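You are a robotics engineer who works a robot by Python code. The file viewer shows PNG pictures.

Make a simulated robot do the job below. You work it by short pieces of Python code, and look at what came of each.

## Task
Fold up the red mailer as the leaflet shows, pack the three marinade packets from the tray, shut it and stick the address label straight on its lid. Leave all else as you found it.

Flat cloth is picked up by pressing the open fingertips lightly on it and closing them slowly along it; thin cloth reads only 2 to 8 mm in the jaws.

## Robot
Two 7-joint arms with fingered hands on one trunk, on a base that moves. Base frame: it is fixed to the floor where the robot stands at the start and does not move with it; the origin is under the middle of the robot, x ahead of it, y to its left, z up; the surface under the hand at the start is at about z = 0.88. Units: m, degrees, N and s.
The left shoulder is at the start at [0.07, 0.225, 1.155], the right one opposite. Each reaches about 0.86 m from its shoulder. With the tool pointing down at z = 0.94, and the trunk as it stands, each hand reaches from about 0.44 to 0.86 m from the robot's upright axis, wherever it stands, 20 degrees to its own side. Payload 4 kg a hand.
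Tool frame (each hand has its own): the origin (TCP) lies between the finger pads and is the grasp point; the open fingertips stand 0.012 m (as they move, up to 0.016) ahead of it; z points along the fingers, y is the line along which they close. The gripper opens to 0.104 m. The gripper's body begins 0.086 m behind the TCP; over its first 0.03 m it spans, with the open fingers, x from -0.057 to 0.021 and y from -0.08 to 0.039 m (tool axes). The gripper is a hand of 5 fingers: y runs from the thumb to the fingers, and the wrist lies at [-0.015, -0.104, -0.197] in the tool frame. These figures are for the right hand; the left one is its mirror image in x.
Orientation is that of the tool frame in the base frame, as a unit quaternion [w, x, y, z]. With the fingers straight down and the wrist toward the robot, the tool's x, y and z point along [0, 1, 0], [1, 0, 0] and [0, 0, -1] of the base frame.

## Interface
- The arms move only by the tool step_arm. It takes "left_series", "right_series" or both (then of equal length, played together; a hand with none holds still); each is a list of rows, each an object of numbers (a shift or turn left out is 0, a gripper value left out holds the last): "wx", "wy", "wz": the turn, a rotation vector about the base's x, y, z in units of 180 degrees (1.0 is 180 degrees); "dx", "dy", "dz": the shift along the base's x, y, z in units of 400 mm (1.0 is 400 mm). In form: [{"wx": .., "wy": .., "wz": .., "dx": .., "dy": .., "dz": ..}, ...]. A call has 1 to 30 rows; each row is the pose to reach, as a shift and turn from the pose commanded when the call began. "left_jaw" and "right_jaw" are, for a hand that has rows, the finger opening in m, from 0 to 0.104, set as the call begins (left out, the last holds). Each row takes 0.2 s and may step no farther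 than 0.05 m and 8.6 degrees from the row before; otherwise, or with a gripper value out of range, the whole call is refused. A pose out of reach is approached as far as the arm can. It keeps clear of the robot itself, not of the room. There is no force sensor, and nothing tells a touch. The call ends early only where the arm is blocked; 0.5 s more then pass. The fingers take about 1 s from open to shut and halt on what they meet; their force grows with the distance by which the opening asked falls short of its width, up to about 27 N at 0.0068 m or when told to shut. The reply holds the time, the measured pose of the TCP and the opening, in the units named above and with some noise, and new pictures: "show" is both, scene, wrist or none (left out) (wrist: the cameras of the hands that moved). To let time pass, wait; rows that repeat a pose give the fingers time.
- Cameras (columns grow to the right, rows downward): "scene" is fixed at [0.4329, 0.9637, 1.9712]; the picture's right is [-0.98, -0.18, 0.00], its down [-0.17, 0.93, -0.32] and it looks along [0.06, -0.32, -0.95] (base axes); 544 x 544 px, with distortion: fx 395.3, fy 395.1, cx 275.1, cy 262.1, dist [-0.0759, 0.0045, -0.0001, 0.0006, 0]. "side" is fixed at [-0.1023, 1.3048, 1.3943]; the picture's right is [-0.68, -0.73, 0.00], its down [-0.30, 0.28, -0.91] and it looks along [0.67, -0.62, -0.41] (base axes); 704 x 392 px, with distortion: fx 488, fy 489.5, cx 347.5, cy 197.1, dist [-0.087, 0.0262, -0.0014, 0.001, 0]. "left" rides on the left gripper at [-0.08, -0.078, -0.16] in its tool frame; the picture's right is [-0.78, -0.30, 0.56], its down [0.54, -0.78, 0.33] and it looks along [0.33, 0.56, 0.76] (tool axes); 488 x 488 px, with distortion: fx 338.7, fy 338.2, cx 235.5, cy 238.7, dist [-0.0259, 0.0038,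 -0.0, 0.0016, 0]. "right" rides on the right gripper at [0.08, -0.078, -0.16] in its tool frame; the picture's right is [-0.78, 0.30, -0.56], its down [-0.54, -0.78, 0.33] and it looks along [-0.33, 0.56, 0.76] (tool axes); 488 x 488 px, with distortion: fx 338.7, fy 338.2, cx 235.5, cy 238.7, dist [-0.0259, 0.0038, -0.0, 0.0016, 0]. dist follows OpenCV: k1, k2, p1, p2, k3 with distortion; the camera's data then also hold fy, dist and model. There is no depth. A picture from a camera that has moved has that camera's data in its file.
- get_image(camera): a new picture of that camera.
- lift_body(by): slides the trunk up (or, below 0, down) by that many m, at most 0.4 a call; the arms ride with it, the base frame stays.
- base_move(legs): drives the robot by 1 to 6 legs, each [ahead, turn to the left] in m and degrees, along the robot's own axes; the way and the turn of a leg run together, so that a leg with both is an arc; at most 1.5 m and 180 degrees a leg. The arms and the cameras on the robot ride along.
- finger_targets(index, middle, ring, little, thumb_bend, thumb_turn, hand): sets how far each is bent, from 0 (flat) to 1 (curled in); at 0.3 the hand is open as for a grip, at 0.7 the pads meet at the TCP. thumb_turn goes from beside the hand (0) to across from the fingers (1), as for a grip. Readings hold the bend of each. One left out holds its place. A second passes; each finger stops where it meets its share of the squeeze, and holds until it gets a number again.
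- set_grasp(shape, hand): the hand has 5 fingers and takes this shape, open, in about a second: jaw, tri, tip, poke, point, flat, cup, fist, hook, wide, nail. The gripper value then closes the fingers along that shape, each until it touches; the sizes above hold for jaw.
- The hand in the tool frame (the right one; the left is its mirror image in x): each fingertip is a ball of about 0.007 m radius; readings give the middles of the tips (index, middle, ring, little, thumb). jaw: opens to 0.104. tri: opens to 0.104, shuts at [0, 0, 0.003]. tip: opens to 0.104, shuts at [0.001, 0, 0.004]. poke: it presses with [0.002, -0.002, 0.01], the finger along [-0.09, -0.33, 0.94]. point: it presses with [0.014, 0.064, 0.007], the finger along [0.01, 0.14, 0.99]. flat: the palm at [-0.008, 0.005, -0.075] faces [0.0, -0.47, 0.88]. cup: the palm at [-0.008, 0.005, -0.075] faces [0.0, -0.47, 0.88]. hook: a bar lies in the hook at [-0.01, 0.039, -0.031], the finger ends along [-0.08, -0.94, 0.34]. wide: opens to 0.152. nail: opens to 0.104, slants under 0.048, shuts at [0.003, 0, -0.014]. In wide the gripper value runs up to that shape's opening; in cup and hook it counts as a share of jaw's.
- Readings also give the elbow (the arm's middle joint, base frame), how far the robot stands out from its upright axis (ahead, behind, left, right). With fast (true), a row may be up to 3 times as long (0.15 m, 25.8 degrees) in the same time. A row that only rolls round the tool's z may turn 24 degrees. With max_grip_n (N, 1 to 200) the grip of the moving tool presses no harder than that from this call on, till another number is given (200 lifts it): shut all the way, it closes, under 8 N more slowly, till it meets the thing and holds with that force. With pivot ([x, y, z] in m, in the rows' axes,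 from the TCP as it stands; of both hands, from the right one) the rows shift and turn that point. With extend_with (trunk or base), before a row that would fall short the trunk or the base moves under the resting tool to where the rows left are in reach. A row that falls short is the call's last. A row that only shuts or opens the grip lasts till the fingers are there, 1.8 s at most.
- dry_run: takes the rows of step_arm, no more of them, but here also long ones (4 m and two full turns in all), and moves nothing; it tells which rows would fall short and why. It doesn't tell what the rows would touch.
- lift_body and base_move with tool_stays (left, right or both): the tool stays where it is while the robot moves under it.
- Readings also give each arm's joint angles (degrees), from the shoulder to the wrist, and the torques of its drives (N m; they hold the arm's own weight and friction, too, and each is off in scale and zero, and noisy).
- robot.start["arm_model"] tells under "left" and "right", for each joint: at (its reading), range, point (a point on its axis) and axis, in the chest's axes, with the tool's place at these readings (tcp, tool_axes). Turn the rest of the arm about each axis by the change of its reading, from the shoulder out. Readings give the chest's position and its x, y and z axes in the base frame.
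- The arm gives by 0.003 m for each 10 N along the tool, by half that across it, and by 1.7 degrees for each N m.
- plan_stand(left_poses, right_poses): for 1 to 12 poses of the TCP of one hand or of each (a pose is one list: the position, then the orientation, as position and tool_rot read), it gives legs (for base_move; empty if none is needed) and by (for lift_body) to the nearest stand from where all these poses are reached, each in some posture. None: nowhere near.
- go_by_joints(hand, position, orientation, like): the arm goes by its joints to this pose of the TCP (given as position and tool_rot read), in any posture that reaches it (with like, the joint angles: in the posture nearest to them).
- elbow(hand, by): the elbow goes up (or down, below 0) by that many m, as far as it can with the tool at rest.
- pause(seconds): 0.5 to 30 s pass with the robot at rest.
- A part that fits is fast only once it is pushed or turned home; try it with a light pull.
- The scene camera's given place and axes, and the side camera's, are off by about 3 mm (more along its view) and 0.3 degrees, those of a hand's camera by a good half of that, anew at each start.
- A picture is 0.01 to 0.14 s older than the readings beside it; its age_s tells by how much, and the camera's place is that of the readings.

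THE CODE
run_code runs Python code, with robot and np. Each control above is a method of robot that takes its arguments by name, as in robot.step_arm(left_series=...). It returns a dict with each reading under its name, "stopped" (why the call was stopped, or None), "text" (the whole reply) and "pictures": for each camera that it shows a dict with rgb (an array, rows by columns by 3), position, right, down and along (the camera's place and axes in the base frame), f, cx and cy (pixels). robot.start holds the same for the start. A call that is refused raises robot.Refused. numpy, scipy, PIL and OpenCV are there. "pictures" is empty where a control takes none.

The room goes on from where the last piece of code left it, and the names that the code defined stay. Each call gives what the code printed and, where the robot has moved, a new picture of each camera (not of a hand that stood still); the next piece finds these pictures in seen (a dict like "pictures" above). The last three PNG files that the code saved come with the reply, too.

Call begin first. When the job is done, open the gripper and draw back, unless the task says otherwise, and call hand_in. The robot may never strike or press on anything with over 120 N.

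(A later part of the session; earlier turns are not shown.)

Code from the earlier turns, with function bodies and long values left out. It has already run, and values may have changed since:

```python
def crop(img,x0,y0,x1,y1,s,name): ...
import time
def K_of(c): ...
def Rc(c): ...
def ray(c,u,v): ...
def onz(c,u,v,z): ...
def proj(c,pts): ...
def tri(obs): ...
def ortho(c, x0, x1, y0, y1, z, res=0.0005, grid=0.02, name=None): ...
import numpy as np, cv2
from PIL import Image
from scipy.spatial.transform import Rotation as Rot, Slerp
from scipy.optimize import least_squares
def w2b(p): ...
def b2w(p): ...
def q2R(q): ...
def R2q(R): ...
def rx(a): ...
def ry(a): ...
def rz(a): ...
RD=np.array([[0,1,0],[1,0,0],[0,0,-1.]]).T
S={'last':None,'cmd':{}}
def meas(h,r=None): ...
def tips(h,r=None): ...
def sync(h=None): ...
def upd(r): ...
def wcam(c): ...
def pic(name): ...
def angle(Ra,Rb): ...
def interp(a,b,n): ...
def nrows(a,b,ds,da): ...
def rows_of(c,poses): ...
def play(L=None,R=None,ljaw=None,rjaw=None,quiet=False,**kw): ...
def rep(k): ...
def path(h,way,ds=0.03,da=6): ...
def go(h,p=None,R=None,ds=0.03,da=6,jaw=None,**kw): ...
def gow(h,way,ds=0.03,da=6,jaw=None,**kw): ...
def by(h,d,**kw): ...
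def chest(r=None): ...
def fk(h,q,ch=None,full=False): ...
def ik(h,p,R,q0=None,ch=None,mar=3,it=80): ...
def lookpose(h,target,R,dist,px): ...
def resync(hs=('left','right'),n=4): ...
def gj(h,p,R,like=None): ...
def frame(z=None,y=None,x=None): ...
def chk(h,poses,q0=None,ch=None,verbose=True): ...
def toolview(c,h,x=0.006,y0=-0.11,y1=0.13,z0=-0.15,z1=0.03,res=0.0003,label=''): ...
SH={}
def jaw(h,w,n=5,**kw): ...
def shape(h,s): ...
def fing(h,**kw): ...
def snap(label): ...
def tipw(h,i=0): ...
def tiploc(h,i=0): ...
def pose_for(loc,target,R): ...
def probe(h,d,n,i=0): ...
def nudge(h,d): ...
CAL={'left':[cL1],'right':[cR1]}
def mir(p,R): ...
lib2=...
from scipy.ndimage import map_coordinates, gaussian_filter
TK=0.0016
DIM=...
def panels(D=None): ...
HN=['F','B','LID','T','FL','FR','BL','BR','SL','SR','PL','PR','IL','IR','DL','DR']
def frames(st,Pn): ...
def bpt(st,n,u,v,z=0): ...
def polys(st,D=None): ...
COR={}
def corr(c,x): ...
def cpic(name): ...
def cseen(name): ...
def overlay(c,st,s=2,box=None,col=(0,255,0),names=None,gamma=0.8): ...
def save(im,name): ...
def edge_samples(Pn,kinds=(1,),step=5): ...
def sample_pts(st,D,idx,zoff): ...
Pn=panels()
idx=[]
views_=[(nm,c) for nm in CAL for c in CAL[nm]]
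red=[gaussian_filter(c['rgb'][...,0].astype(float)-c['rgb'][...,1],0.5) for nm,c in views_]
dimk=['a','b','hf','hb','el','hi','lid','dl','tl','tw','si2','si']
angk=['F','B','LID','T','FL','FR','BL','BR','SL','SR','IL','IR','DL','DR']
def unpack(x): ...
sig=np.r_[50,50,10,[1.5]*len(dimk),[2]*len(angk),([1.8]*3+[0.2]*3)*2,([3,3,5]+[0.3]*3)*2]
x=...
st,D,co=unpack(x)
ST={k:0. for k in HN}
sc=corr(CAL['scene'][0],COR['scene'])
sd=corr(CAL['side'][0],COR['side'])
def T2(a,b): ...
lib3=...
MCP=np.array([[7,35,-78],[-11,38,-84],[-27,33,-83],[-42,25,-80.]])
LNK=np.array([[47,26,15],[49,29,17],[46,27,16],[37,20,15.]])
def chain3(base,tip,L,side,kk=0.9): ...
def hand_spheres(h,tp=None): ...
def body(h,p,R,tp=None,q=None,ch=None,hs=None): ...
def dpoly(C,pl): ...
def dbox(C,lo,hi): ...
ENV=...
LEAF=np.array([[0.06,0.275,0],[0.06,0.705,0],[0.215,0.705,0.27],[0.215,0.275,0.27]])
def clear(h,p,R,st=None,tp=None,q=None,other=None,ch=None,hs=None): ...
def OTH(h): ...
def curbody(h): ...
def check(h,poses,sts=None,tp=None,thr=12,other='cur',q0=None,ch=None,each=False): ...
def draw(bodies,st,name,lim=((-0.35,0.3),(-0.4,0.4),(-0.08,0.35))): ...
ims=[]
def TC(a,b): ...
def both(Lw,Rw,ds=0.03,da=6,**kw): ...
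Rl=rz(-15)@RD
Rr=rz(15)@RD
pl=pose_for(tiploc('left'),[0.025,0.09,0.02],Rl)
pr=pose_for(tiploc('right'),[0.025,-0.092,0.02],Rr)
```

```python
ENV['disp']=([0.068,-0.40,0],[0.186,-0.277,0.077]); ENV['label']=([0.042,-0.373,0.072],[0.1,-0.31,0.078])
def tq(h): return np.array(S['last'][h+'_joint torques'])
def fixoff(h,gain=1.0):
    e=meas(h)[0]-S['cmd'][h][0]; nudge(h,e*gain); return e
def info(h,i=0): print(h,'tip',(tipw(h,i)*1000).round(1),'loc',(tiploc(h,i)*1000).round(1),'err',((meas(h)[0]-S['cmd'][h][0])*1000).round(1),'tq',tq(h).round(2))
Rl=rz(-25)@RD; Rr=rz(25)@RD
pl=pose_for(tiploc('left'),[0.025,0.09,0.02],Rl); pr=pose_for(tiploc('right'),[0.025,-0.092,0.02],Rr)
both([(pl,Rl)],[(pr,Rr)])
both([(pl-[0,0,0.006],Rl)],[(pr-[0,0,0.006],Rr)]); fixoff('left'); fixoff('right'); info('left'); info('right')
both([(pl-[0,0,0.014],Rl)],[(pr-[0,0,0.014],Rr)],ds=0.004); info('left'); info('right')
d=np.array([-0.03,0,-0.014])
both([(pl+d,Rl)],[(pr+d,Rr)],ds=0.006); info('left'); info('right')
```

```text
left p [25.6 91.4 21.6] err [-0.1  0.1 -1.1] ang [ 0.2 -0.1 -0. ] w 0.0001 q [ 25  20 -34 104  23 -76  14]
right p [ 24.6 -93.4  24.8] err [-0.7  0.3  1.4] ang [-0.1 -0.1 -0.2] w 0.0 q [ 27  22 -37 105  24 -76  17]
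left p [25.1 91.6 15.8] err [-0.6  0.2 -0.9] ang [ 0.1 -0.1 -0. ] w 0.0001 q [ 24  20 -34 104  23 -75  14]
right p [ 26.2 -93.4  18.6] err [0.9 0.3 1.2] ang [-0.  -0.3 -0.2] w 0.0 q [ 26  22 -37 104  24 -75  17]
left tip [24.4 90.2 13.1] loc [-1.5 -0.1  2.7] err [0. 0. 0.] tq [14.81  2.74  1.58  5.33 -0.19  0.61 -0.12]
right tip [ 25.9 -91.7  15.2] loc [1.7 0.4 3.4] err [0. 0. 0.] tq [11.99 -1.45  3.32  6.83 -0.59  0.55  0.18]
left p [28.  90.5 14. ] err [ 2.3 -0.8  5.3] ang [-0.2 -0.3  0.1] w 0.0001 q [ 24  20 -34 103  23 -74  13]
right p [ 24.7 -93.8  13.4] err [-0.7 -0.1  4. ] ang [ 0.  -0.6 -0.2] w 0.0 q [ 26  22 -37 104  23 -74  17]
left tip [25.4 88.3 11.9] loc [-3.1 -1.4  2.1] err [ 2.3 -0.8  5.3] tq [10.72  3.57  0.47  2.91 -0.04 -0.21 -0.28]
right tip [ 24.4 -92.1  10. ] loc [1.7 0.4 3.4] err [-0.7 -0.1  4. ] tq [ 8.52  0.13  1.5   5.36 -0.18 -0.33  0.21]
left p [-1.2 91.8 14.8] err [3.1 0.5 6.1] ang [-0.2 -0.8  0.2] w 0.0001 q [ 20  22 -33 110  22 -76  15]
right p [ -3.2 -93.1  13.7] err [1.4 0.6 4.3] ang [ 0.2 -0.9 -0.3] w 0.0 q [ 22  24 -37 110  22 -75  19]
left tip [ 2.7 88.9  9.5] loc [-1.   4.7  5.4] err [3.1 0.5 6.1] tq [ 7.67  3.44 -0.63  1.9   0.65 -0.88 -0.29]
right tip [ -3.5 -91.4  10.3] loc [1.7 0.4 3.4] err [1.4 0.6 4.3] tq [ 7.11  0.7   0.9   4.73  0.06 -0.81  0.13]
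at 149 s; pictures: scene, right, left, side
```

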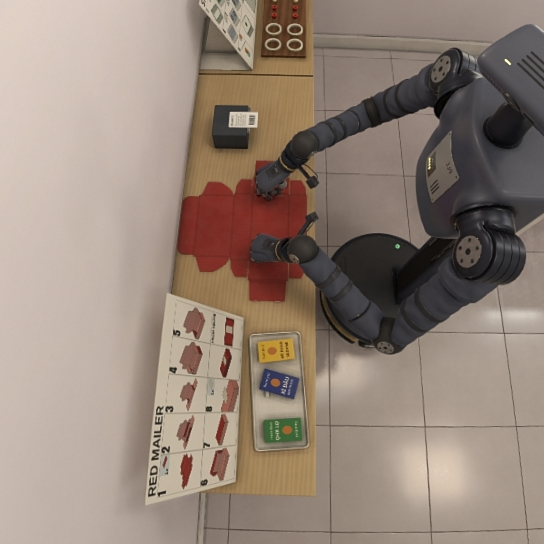

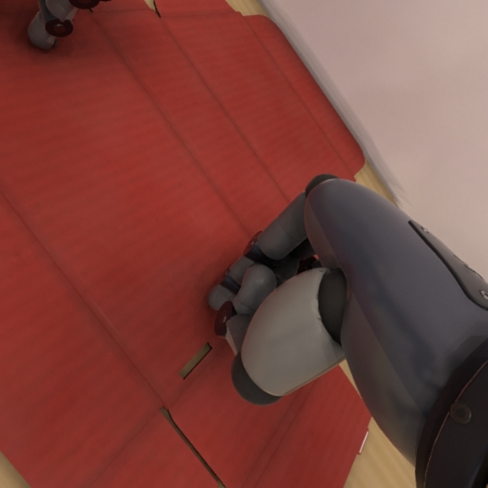

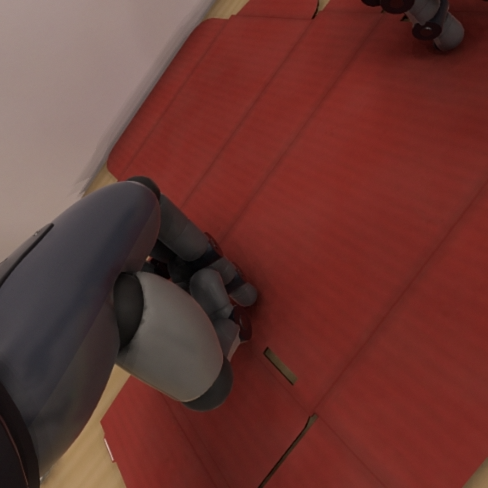

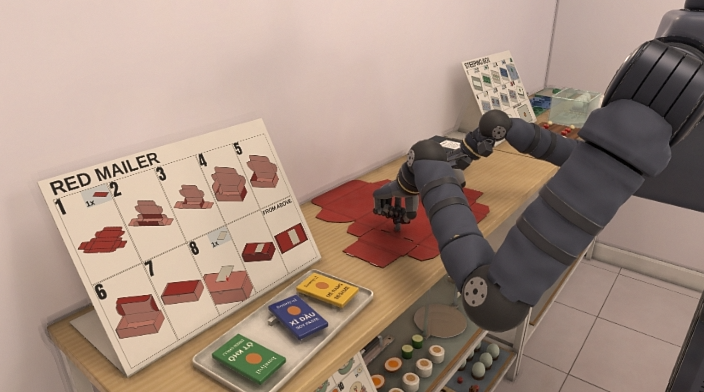

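```python
both([(S['cmd']['left'][0]+[0,0,0.025],None)],[(S['cmd']['right'][0]+[0,0,0.025],None)],quiet=True)
shape('left','poke'); shape('right','poke')
Rl=rz(-25)@ry(-33)@RD; Rr=rz(25)@ry(-33)@RD
pl=pose_for(tiploc('left'),[0.035,0.09,0.02],Rl); pr=pose_for(tiploc('right'),[0.035,-0.092,0.02],Rr)
check('left',path('left',[(pl,Rl)]),ST,other=body('right',pr,Rr)); check('right',path('right',[(pr,Rr)]),ST,other=body('left',pl,Rl))
both([(pl,Rl)],[(pr,Rr)])
both([(pl-[0,0,0.006],Rl)],[(pr-[0,0,0.006],Rr)]); fixoff('left'); fixoff('right'); info('left'); info('right')
pl=pose_for(tiploc('left'),[0.035,0.09,0.0065],Rl); pr=pose_for(tiploc('right'),[0.035,-0.092,0.0065],Rr)
both([(pl,Rl)],[(pr,Rr)],ds=0.004); info('left'); info('right')
d=np.array([-0.03,0,0])
both([(pl+d,Rl)],[(pr+d,Rr)],ds=0.006); info('left'); info('right')
```

```text
left ik 0.0 q [  5  24 -27 109  10 -31  15] {'base': (11.4, 'iT', 5)}
right ik 0.0 q [  7  26 -31 109   6 -32  20] {'base': (11.4, 'iT', 5)}
left p [33.8 91.5 23.4] err [ 0.2 -0.7  1.6] ang [ 0.2 -0.1 -0.2] w 0.0001 q [  5  24 -27 109  10 -32  14]
right p [ 33.8 -93.9  22.4] err [-1.6  0.4 -0.9] ang [-0.1  0.1  0. ] w 0.0 q [  6  26 -31 109   6 -32  20]
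left p [36.4 92.7 16.8] err [2.8 0.4 1. ] ang [ 0.3 -0.1  0. ] w 0.0001 q [  5  24 -28 108  10 -31  14]
right p [ 34.3 -93.7  16.9] err [-1.1  0.5 -0.4] ang [-0.   0.1  0.1] w 0.0 q [  6  25 -31 108   6 -31  20]
left tip [37.8 90.5 15. ] loc [-1.4  0.9  2.7] err [0. 0. 0.] tq [10.37  2.99  1.19  6.42 -0.17  0.82 -0.06]
right tip [ 33.9 -91.5  13.6] loc [ 2.2 -1.3  3.1] err [0. 0. 0.] tq [ 8.34  0.46  2.42  7.6  -0.6   0.83  0.15]
left p [32.7 92.3 10.5] err [-0.9  0.1  2.2] ang [ 0.2 -0.1 -0. ] w 0.0001 q [  4  24 -28 107  10 -29  14]
right p [ 35.4 -94.8  10.3] err [ 0.  -0.6  0.5] ang [0.1 0.1 0.1] w 0.0 q [  6  25 -31 107   6 -30  20]
left tip [34.1 90.1  8.7] loc [-1.4  0.9  2.7] err [-0.9  0.1  2.2] tq [ 8.95  3.5   0.38  4.58  0.1   0.31 -0.18]
right tip [ 36.1 -90.8   7.9] loc [3.4 0.6 3.3] err [ 0.  -0.6  0.5] tq [ 7.49  1.29  2.53  7.47 -0.47  0.44  0.18]
left p [ 3.7 92.3 11.1] err [0.1 0.1 2.8] ang [ 0.1 -0.3 -0.2] w 0.0001 q [ -2  24 -26 112   7 -30  14]
right p [  6.9 -94.6  10.6] err [ 1.5 -0.4  0.8] ang [-0.   0.1 -0.1] w 0.0 q [  1  25 -29 112   3 -30  20]
left tip [ 4.5 90.5  9.5] loc [-1.3  0.4  2.2] err [0.1 0.1 2.8] tq [ 6.03  3.49  0.12  5.11  0.06  0.14 -0.14]
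right tip [  9.6 -90.9   8.2] loc [2.3 2.1 4.2] err [ 1.5 -0.4  0.8] tq [ 6.47  0.95  1.51  7.14 -0.31  0.3   0.19]
at 156 s; pictures: scene, right, left, side
```

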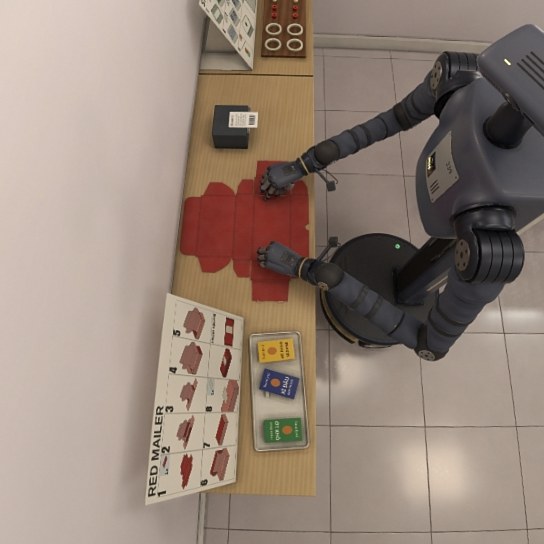

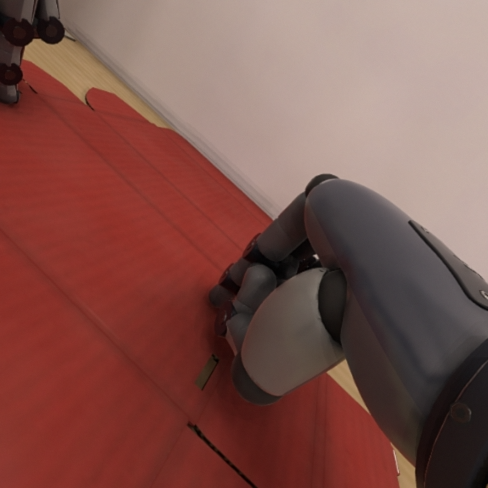

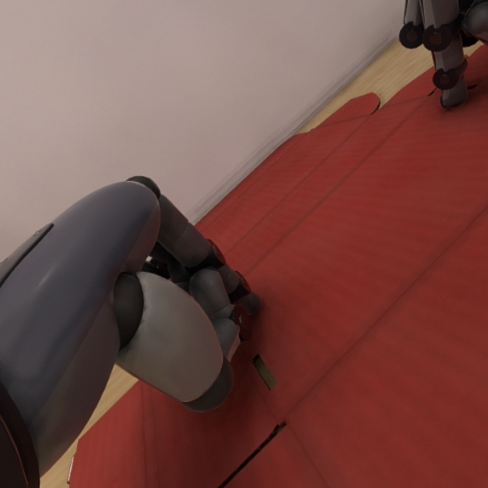

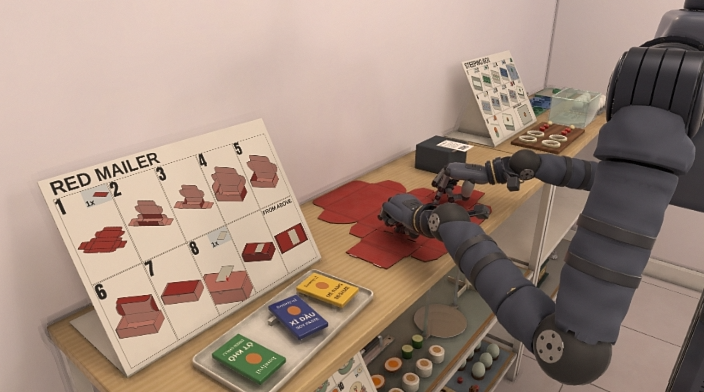

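```python
lib4=r'''
def redmap(c):
    a=c['rgb'].astype(float); return gaussian_filter((a[...,0]-a[...,1])/(a[...,0]+a[...,1]+12),0.5)
def all_idx(step=6,names=None):
    Pn=panels(); idx=[]
    for n in Pn:
        if names and n not in names: continue
        poly=np.array(Pn[n][3],float)
        for i in range(len(poly)):
            Ln=np.linalg.norm(poly[i]-poly[(i+1)%len(poly)])
            if Ln<8: continue
            k=max(2,int(Ln/step)); idx.append((n,i,(np.arange(k)+0.5)/k*0.9+0.05))
    return idx
def boxmask(c,st,s=2):
    H,W=c['rgb'].shape[:2]; m=np.zeros((H*s,W*s),np.uint8)
    for n,pl in polys(st).items():
        pl2=np.vstack([pl,pl[:1]]); pts=np.vstack([np.linspace(pl2[i],pl2[i+1],5) for i in range(len(pl))])
        q=(pts-c['position'])@Rc(c).T
        ok=(q[:,2]>0.02)&(np.hypot(q[:,0],q[:,1])<2.0*q[:,2])
        if ok.sum()<3: continue
        cv2.fillPoly(m,[((proj(c,pts[ok])+0.5)*s*16-8).astype(np.int32)],1,cv2.LINE_8,4)
    return m
def robot_occl(c,A):
    occ=np.zeros(len(A),bool); o=np.array(c['position'])
    for b in c.get('bodies',[]):
        C,r,nm=b; keep=np.array([n!='cam' for n in nm]) if np.min(np.linalg.norm(C-o,axis=1))<0.04 else np.ones(len(C),bool)
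        C=C[keep]; r=r[keep]
        d=A-o; L=np.linalg.norm(d,axis=1); d=d/L[:,None]; t=(C-o)@d.T
        dist2=((C-o)**2).sum(1)[:,None]-t**2
        occ|=((dist2<(r[:,None]+0.003)**2)&(t>0)&(t<L[None]+0.005)).any(0)
    return occ
def shots(names=('scene','side','left','right')):
    out={}
    for n in names:
        c=cpic(n); c['bodies']=[body(h,*meas(h),q=S['last'][h+'_joint angles']) for h in ('left','right')]; out[n]=c
    return out
def fit(cams,st,free,rads=(10,6,4,2.5),sig=None,verbose=True):
    cams=list(cams.values()) if isinstance(cams,dict) else cams
    st=dict(st); idx=all_idx(); reds=[redmap(c) for c in cams]
    x0=np.array([st.get(k,0.) for k in free]); x=x0.copy(); sg=np.array([(sig or {}).get(k,15.) for k in free])
    mk=lambda x: {**st,**{k:float(v) for k,v in zip(free,x)}}
    for rad0 in rads:
        s_=mk(x); A,Bq=sample_pts(s_,DIM,idx,0); obs=[]
        for c,rd in zip(cams,reds):
            q=(A-c['position'])@Rc(c).T; wr=np.median(q[:,2])<0.5; rad=rad0*(2.0 if wr else 1)
            uv=proj(c,A); tg=proj(c,A+Bq[:,:3]*0.001)-uv
            nr=np.c_[tg[:,1],-tg[:,0]]; nr/=np.linalg.norm(nr,axis=1)[:,None]+1e-12
            m=boxmask(c,s_); mv=lambda p: map_coordinates(m,[(p[:,1]+0.5)*2-0.5,(p[:,0]+0.5)*2-0.5],order=0,cval=1)
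            a=mv(uv+nr*1.8); b=mv(uv-nr*1.8); nr[a>b]*=-1; sil=(a!=b)&(mv(uv+nr*4)==0)
            ss=np.arange(-rad-1.5,rad+1.51,0.25); pp=uv[:,None,:]+ss[None,:,None]*nr[:,None,:]; H,W=rd.shape
            ins=(uv[:,0]>4)&(uv[:,0]<W-5)&(uv[:,1]>4)&(uv[:,1]<H-5)&(q[:,2]>0.03)&(np.hypot(q[:,0],q[:,1])<1.2*q[:,2])
            ok=np.where(sil&ins&~robot_occl(c,A))[0]; I=[];Tg=[]
            pr_=map_coordinates(rd,[pp[ok][...,1],pp[ok][...,0]],order=1,mode='nearest')
            gg=map_coordinates(c['rgb'][...,0].astype(float),[pp[ok][...,1],pp[ok][...,0]],order=1,mode='nearest')
            for k,i in enumerate(ok):
                p=pr_[k]; cr=np.where((p[:-1]>=0.24)&(p[1:]<0.24))[0]; cr=cr[(cr>=6)&(cr<len(p)-8)]
                cr=[j for j in cr if p[j-6]>0.29 and p[j+7]<0.19 and gg[k,j+7]>75]
                if not cr: continue
                j=min(cr,key=lambda j:abs(ss[j])); fr=(p[j]-0.24)/(p[j]-p[j+1])
                I.append(i); Tg.append(uv[i]+nr[i]*(ss[j]+0.25*fr-(0.9 if wr else 0.25)))
            I=np.array(I,int); obs.append((I,np.array(Tg).reshape(-1,2),nr[I],1.0 if wr else 0.5))
        def res(x,split=False):
            A,_=sample_pts(mk(x),DIM,idx,0); out=[]
            for c,(ii,tg,nr,w) in zip(cams,obs):
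                out.append(((proj(c,A[ii])-tg)*nr).sum(1)/w if len(ii) else np.zeros(0))
            if split: return out
            return np.r_[np.concatenate(out),(x-x0)/sg]
        sol=least_squares(res,x,loss='cauchy' if rad0<5 else 'soft_l1',f_scale=1.5,diff_step=None,max_nfev=25); x=sol.x
    if verbose:
        sd_=np.sqrt(np.diag(np.linalg.pinv(sol.jac.T@sol.jac)))*2
        print('fit',[(len(o),round(float(np.median(abs(o))),2) if len(o) else 0) for o in res(x,True)],' '.join('%s=%.1f(%.1f)'%(k,v,s) for k,v,s in zip(free,x,sd_)))
    return mk(x)
def bbox(c,st,m=25):
    uv=proj(c,np.vstack(list(polys(st).values()))); H,W=c['rgb'].shape[:2]
    return (max(0,int(uv[:,0].min()-m)),max(0,int(uv[:,1].min()-m)),min(W,int(uv[:,0].max()+m)),min(H,int(uv[:,1].max()+m)))
def show(cams,st,name='a.png',size=720,wire=True):
    ims=[]
    for n,c in cams.items():
        b=bbox(c,st) if n in('scene','side') else (0,0,488,488); s=size/max(b[2]-b[0],b[3]-b[1])
        im=overlay(c,st if wire else None,s,b); o=np.zeros((size,size,3),np.uint8); o[:im.shape[0],:im.shape[1]]=im[:size,:size]; ims.append(o)
    if len(ims)==3: ims.append(np.zeros_like(ims[0]))
    save(np.hstack(ims) if len(ims)<=2 else np.vstack([np.hstack(ims[:2]),np.hstack(ims[2:])]),name)
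'''
open('lib4.py','w').write(lib4); exec(lib4)
t0=time.time(); cs=shots(); ST=fit(cs,ST,['u','v','yaw']); print(time.time()-t0); show(cs,ST)
```

```text
fit [(213, 0.47), (161, 0.82), (70, 1.36), (68, 1.45)] u=-10.3(0.3) v=-2.8(0.4) yaw=0.5(0.1)
5.7104010581970215
at 156 s; pictures: a.png
```

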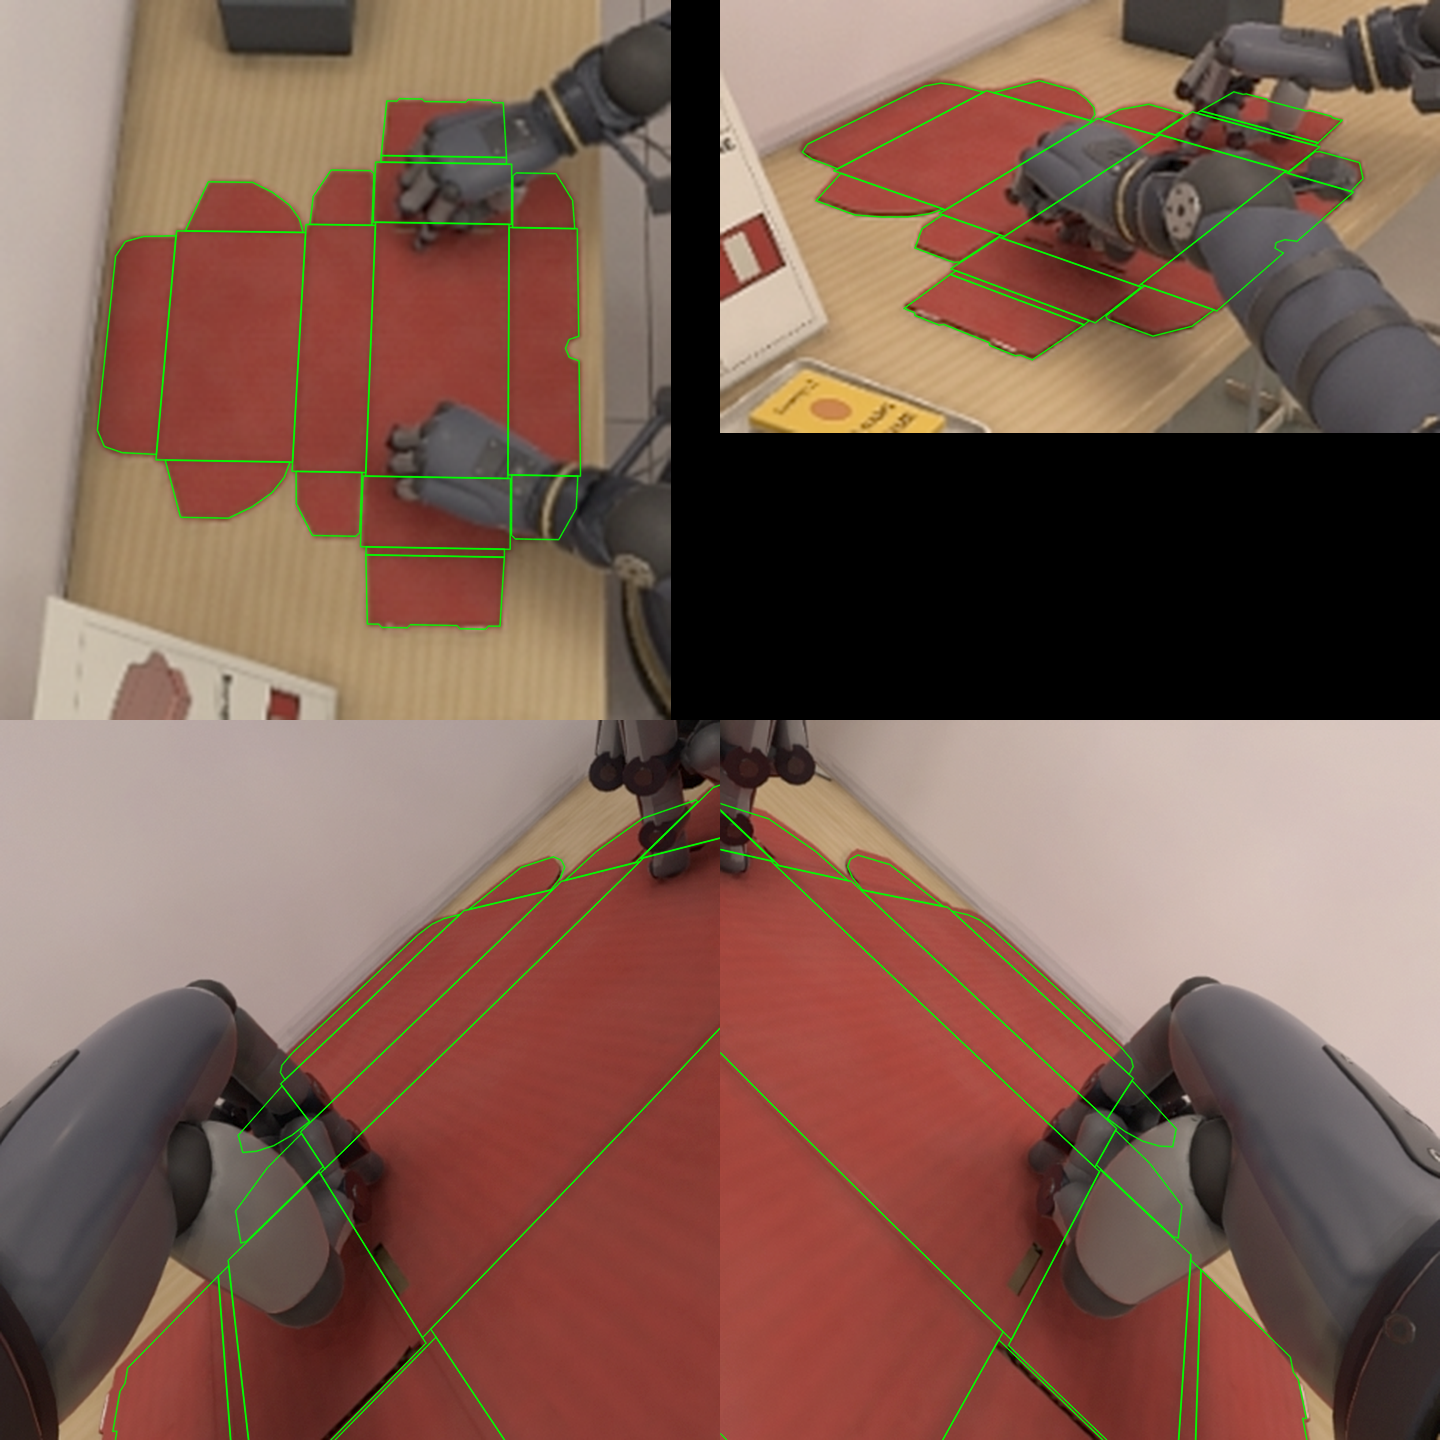

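```python
both([(S['cmd']['left'][0]+[0,0,0.03],None)],[(S['cmd']['right'][0]+[0,0,0.03],None)],quiet=True)
Rl=RD.copy(); Rr=RD.copy()
both([([0.03,0.195,0.07],Rl)],[([0.03,-0.2,0.07],Rr)])
for h in ('left','right'):
    shape(h,'nail'); jaw(h,0.045); print(h,(np.array(S['last'][h+'_fingertips'])*1000).round(1).tolist())
    fing(h,thumb_turn=0.35,thumb_bend=0.5); print(h,(np.array(S['last'][h+'_fingertips'])*1000).round(1).tolist(),S['last'][h+'_bend'])
cs=shots(); ST=fit(cs,ST,['u','v','yaw','F','B','LID','T','FL','FR','BL','BR','SL','SR','IL','IR','DL','DR'],sig={k:2 for k in HN}); show(cs,ST)
```

```text
left p [ 30.6 194.1  70.6] err [ 0.6 -0.9  0.6] ang [-0.1  0.1  0.2] w 0.0001 q [ 21  21 -18 112  14 -90  24]
right p [  30.4 -199.3   69.8] err [ 0.4  0.7 -0.2] ang [-0.  -0.2 -0.1] w 0.0 q [ 22  24 -22 112  15 -90  28]
left [[-1.4, 30.1, -13.7], [9.3, -4.8, -46.5], [25.5, -6.5, -54.7], [36.0, -8.5, -62.8], [-0.8, -30.3, -14.1]]
left [[-1.4, 30.1, -13.7], [9.3, -4.8, -46.5], [25.5, -6.5, -54.7], [36.0, -8.5, -62.8], [-16.9, -23.4, -6.5]] [0.61, 0.93, 0.95, 0.96, 0.41, 0.96]
right [[1.4, 29.0, -13.3], [-9.0, -3.7, -47.0], [-24.8, -6.8, -55.2], [-36.9, -8.3, -61.9], [1.2, -31.1, -14.3]]
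right [[1.4, 29.0, -13.3], [-9.0, -3.7, -47.0], [-24.8, -6.8, -55.2], [-36.9, -8.3, -61.9], [16.9, -25.2, -5.6]] [0.62, 0.93, 0.95, 0.96, 0.41, 0.95]
fit [(203, 0.36), (111, 0.38), (72, 0.84), (78, 0.58)] u=-11.9(0.2) v=-1.8(0.3) yaw=0.6(0.1) F=0.5(1.7) B=1.6(0.9) LID=-1.1(1.4) T=1.3(1.8) FL=0.6(1.3) FR=0.3(1.9) BL=0.1(1.3) BR=-0.6(1.8) SL=1.7(1.2) SR=0.5(1.3) IL=-1.9(2.9) IR=-1.1(3.0) DL=-0.5(1.4) DR=0.7(1.8)
at 169 s; pictures: scene, right, left, side, a.png
```

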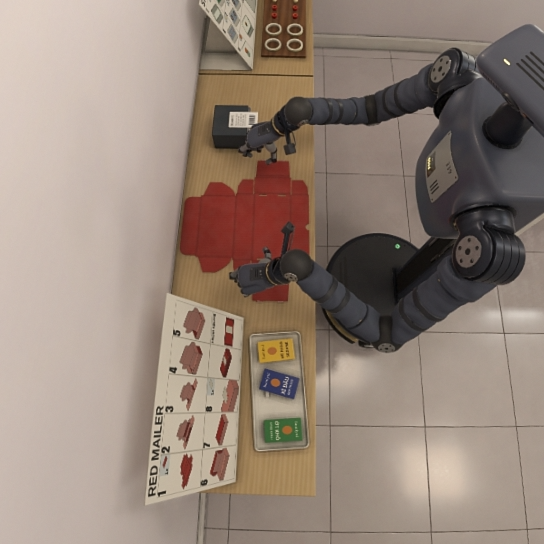

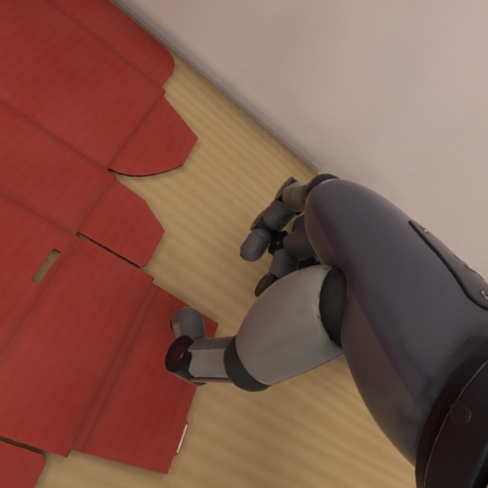

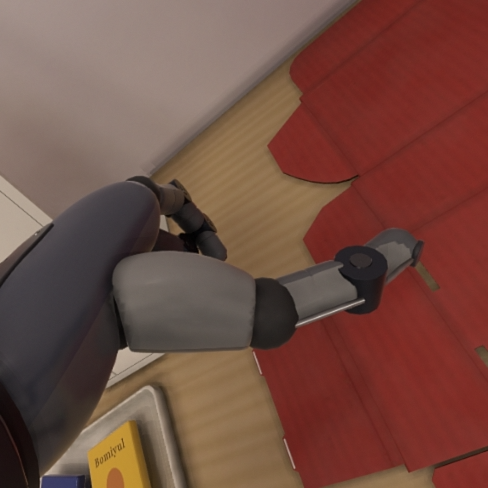

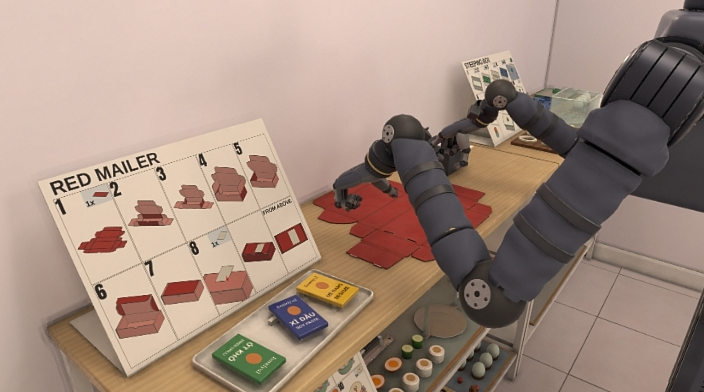

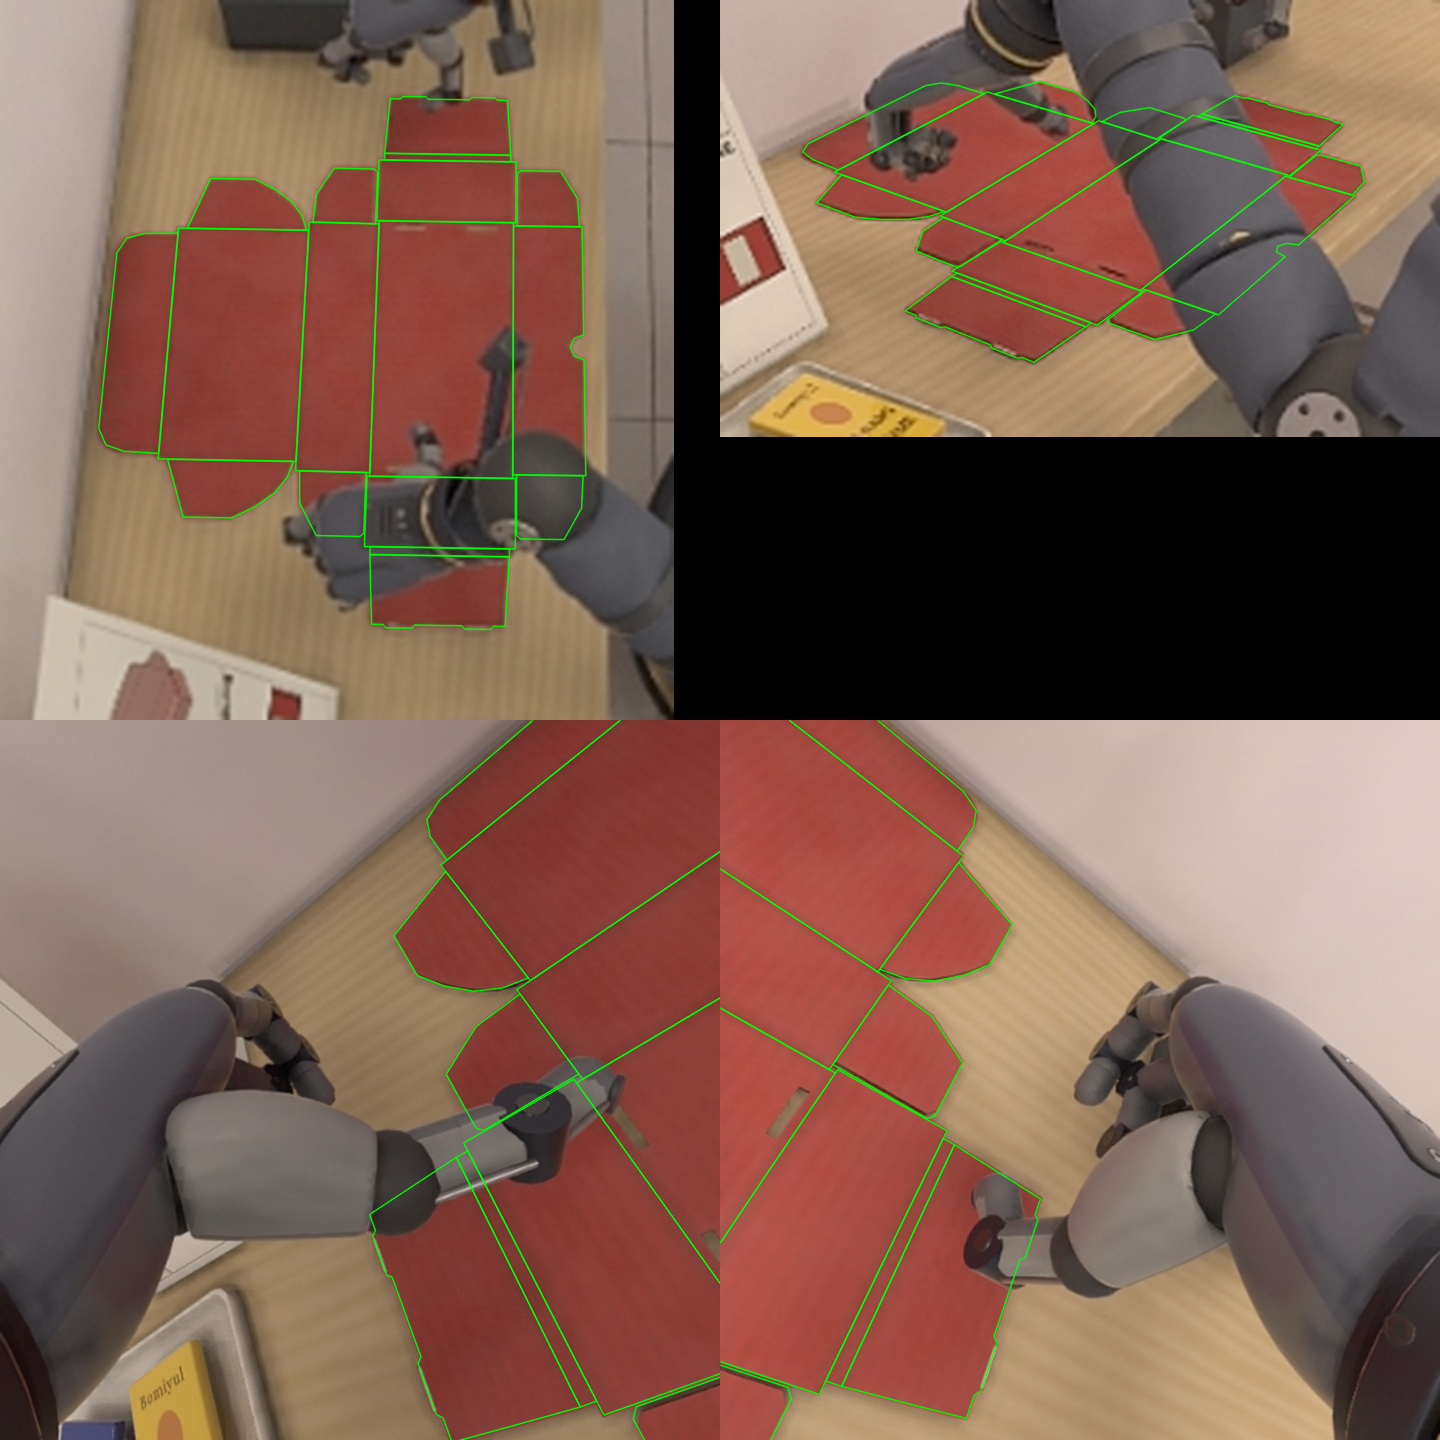

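```python
def wait(t=0.5): return upd(robot.pause(seconds=t))
def settle(hs=('left','right'),tmax=5):
    for i in range(int(tmax/0.5)):
        a={h:np.array(S['last'][h+'_fingertips']) for h in hs}; wait(0.5)
        if max(np.abs(np.array(S['last'][h+'_fingertips'])-a[h]).max() for h in hs)<0.0012: break
def locs(h): return (np.array(S['last'][h+'_fingertips'])*1000).round(1).tolist()
settle(); print(locs('left'),locs('right'))
for k in HN: ST[k]=0.
aL=bpt(ST,'IL',53,205); aR=bpt(ST,'IR',53,-205); print(aL,aR)
pl=pose_for(tiploc('left'),[aL[0]+0.014,aL[1],0.014],Rl); pr=pose_for(tiploc('right'),[aR[0]+0.014,aR[1],0.014],Rr)
check('left',path('left',[(pl,Rl)]),ST,other=body('right',pr,Rr)); check('right',path('right',[(pr,Rr)]),ST,other=body('left',pl,Rl))
both([(pl,Rl)],[(pr,Rr)],ds=0.015)
info('left'); info('right')
for k in range(7):
    both([(S['cmd']['left'][0]-[0,0,0.001],None)],[(S['cmd']['right'][0]-[0,0,0.001],None)],quiet=True); info('left'); info('right')
```

```text
[[-1.4, 30.1, -13.7], [9.3, -4.8, -46.5], [25.5, -6.5, -54.7], [36.0, -8.5, -62.8], [-81.4, -24.4, -30.2]] [[1.4, 29.0, -13.3], [-9.0, -3.7, -47.0], [-24.8, -6.8, -55.2], [-36.9, -8.3, -61.9], [81.2, -24.5, -29.8]]
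[0.0391 0.2037 0.0008] [ 0.0431 -0.2063  0.0008]
left ik 0.0 q [ 14  22 -19 108  12 -78  24] {'table': (7.0, 'iT', 2), 'IL': (11.8, 'iT', 2)}
right ik 0.0 q [ 16  24 -23 107  13 -78  28] {'table': (7.0, 'iT', 2), 'IR': (11.8, 'iT', 2)}
left p [ 22.  204.6  -0.3] err [-1.  -0.5 -0.6] ang [-0.1 -0.1  0.2] w 0.0839 q [ 13  22 -18 108  12 -78  24]
right p [  28.9 -209.2    0.4] err [ 0.7 -1.5 -0.3] ang [ 0.1 -0.1 -0.1] w 0.083 q [ 16  24 -22 106  12 -77  28]
left tip [ 52.1 203.3  13.4] loc [ -1.4  30.1 -13.7] err [-1.  -0.5 -0.6] tq [13.44  3.68  0.78  5.85 -0.38  0.54 -0.07]
right tip [  57.8 -207.8   13.7] loc [  1.4  29.  -13.3] err [ 0.7 -1.5 -0.3] tq [10.05  2.2   2.99  7.46 -0.68  0.48  0.2 ]
left tip [ 50.8 202.6  12.5] loc [ -1.4  30.1 -13.7] err [-2.3 -1.1 -0.5] tq [12.81  3.71  1.08  5.7  -0.31  0.55 -0.05]
right tip [  58.  -207.6   13.3] loc [  1.4  29.  -13.3] err [ 0.9 -1.3  0.2] tq [10.15  1.56  2.91  7.   -0.71  0.49  0.25]
left tip [ 52.6 202.9  12.5] loc [ -1.4  30.1 -13.7] err [-0.4 -0.9  0.5] tq [12.99  3.69  0.91  5.63 -0.4   0.61 -0.07]
right tip [  57.5 -205.4   11.4] loc [  1.4  29.  -13.3] err [ 0.4  0.9 -0.7] tq [10.6   1.22  2.91  7.28 -0.67  0.38  0.23]
left tip [ 51.4 202.6  11.7] loc [ -1.4  30.1 -13.7] err [-1.6 -1.1  0.7] tq [13.87  3.65  0.95  5.62 -0.41  0.5  -0.01]
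right tip [  57.8 -205.9    9.8] loc [  1.4  29.  -13.3] err [ 0.7  0.5 -1.3] tq [10.32  1.02  2.88  7.02 -0.69  0.54  0.25]
left tip [ 52.1 202.3  11.7] loc [ -1.4  30.1 -13.7] err [-1.  -1.4  1.7] tq [12.82  3.62  1.    5.65 -0.37  0.61 -0.07]
right tip [  57.7 -205.8    9.7] loc [  1.4  29.  -13.3] err [ 0.6  0.6 -0.4] tq [10.98  1.39  2.95  7.46 -0.65  0.45  0.28]
left tip [ 51.7 204.7   9.4] loc [ -1.4  30.1 -13.7] err [-1.3  0.9  0.4] tq [13.09  4.52  1.12  5.88 -0.24  0.54 -0.07]
right tip [  56.7 -206.3    9. ] loc [  1.4  29.  -13.3] err [-0.4  0.  -0.1] tq [10.29  2.34  2.84  7.67 -0.72  0.54  0.3 ]
left tip [ 51.7 204.8   9.3] loc [ -1.4  30.1 -13.7] err [-1.3  1.   1.3] tq [13.71  3.97  1.17  5.53 -0.28  0.58 -0.1 ]
right tip [  57.5 -206.2    6.8] loc [  1.4  29.  -13.3] err [ 0.5  0.1 -1.3] tq [10.67  1.1   2.77  7.5  -0.65  0.45  0.23]
left tip [ 51.3 205.1   8.1] loc [ -1.4  30.1 -13.7] err [-1.7  1.3  1.1] tq [12.7   3.65  1.03  5.63 -0.37  0.59 -0.09]
right tip [  57.3 -206.4    6.9] loc [  1.4  29.  -13.3] err [ 0.2 -0.1 -0.2] tq [10.56  1.21  2.7   7.12 -0.66  0.37  0.25]
at 179 s; pictures: scene, right, left, side
```

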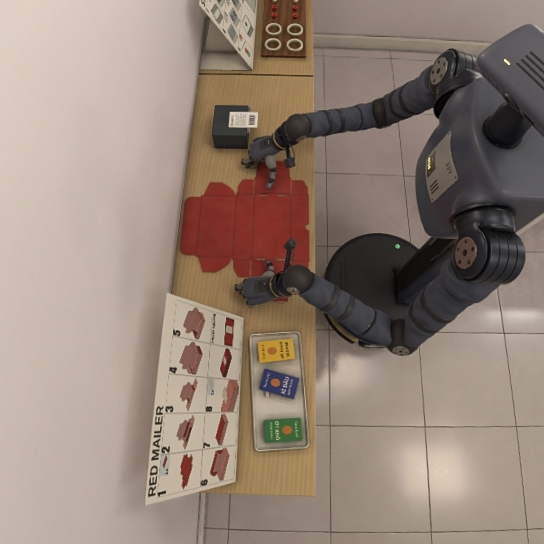

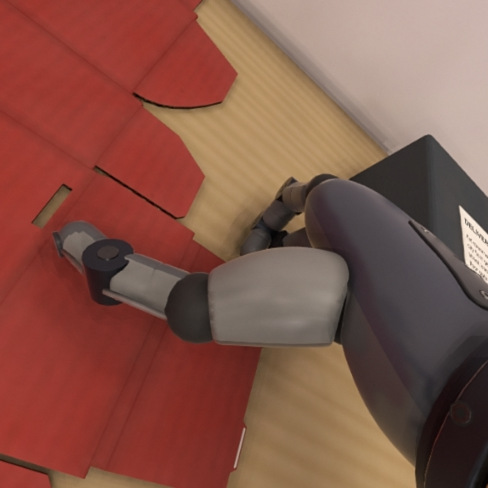

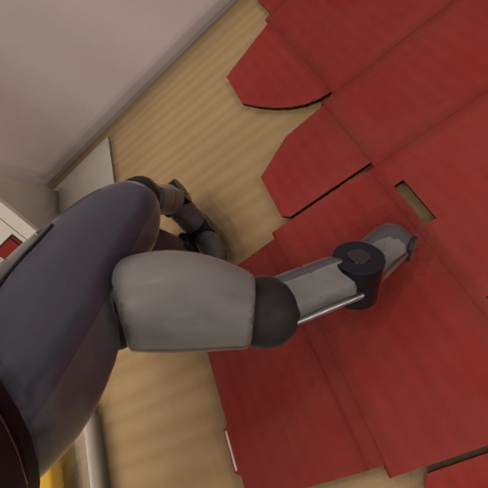

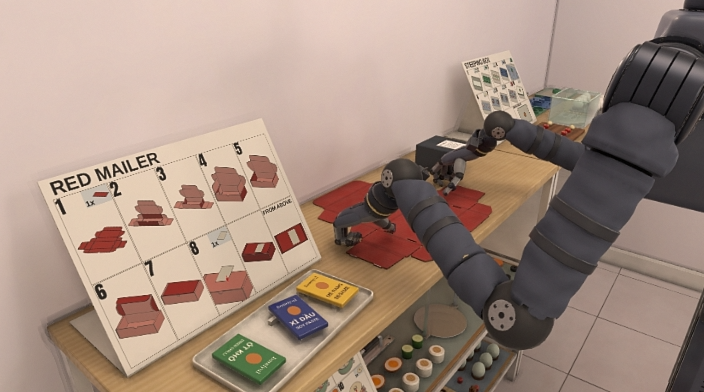

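```python
for h in ('left','right'): fing(h,thumb_turn=0.5,thumb_bend=0.1)
settle(); print(locs('left'),locs('right'))
def tq6(h,n=3):
    v=[]
    for i in range(n):
        jaw_=S['cmd'][h]; play(**({'L':[jaw_]} if h=='left' else {'R':[jaw_]}),quiet=True); v.append(tq(h)[5])
    return np.mean(v)
def touch(h,d=(0,0,-0.0008),thr=0.18,n=10,i=0):
    t0=tq6(h)
    for k in range(n):
        by(h,d,quiet=True); t=tq(h)[5]
        if abs(t-t0)>thr*0.7: t=(t+2*tq6(h,2))/3
        if abs(t-t0)>thr: break
    print(h,'steps',k+1,'t0 %.2f t %.2f'%(t0,t)); info(h,i)
touch('left',n=5); touch('right',n=5)
d=np.array([-0.04,0,0])
both([(S['cmd']['left'][0]+d,None)],[(S['cmd']['right'][0]+d,None)],ds=0.003); info('left'); info('right')
cs=shots(); ST['u']-=25; ST=fit(cs,ST,['u','v','yaw'],rads=(14,10,6,4,2.5)); show(cs,ST)
```

```text
[[-1.4, 30.1, -13.7], [9.3, -4.8, -46.5], [25.5, -6.5, -54.7], [36.0, -8.5, -62.8], [-71.0, -69.4, -28.2]] [[1.1, 30.0, -14.2], [-9.0, -3.7, -47.0], [-24.8, -6.8, -55.2], [-36.9, -8.3, -61.9], [71.9, -68.0, -27.7]]
left steps 2 t0 0.52 t 0.34
left tip [ 50.6 203.3   8. ] loc [ -0.8  29.5 -13.9] err [-1.8 -1.1  2.4] tq [11.4   4.29  0.51  4.86  0.02  0.3  -0.12]
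right steps 3 t0 0.35 t 0.07
right tip [  58.  -206.5    7.4] loc [  1.1  30.  -14.2] err [-0.   0.2  1.8] tq [ 9.2   1.58  2.33  6.47 -0.48  0.04  0.21]
left p [-18.9 205.2  -6.8] err [-1.9  0.1  1.5] ang [-0.2 -0.1  0.2] w 0.1087 q [  6  23 -18 115  10 -78  26]
right p [ -10.7 -207.7   -6.5] err [1.1 0.  2.2] ang [ 0.1 -0.4 -0.2] w 0.1083 q [  9  26 -22 114  10 -77  30]
left tip [ 12.  204.7   7.1] loc [ -0.6  31.  -13.8] err [-1.9  0.1  1.5] tq [ 9.52  4.43  0.28  4.61  0.17  0.05 -0.16]
right tip [  19.2 -206.7    7.9] loc [  1.1  30.  -14.2] err [1.1 0.  2.2] tq [ 5.98  2.1   1.7   6.24 -0.14 -0.3   0.16]
fit [(177, 0.42), (126, 0.99), (48, 0.83), (48, 0.71)] u=-40.5(0.2) v=-1.8(0.2) yaw=0.5(0.1)
at 190 s; pictures: scene, right, left, side, a.png
```

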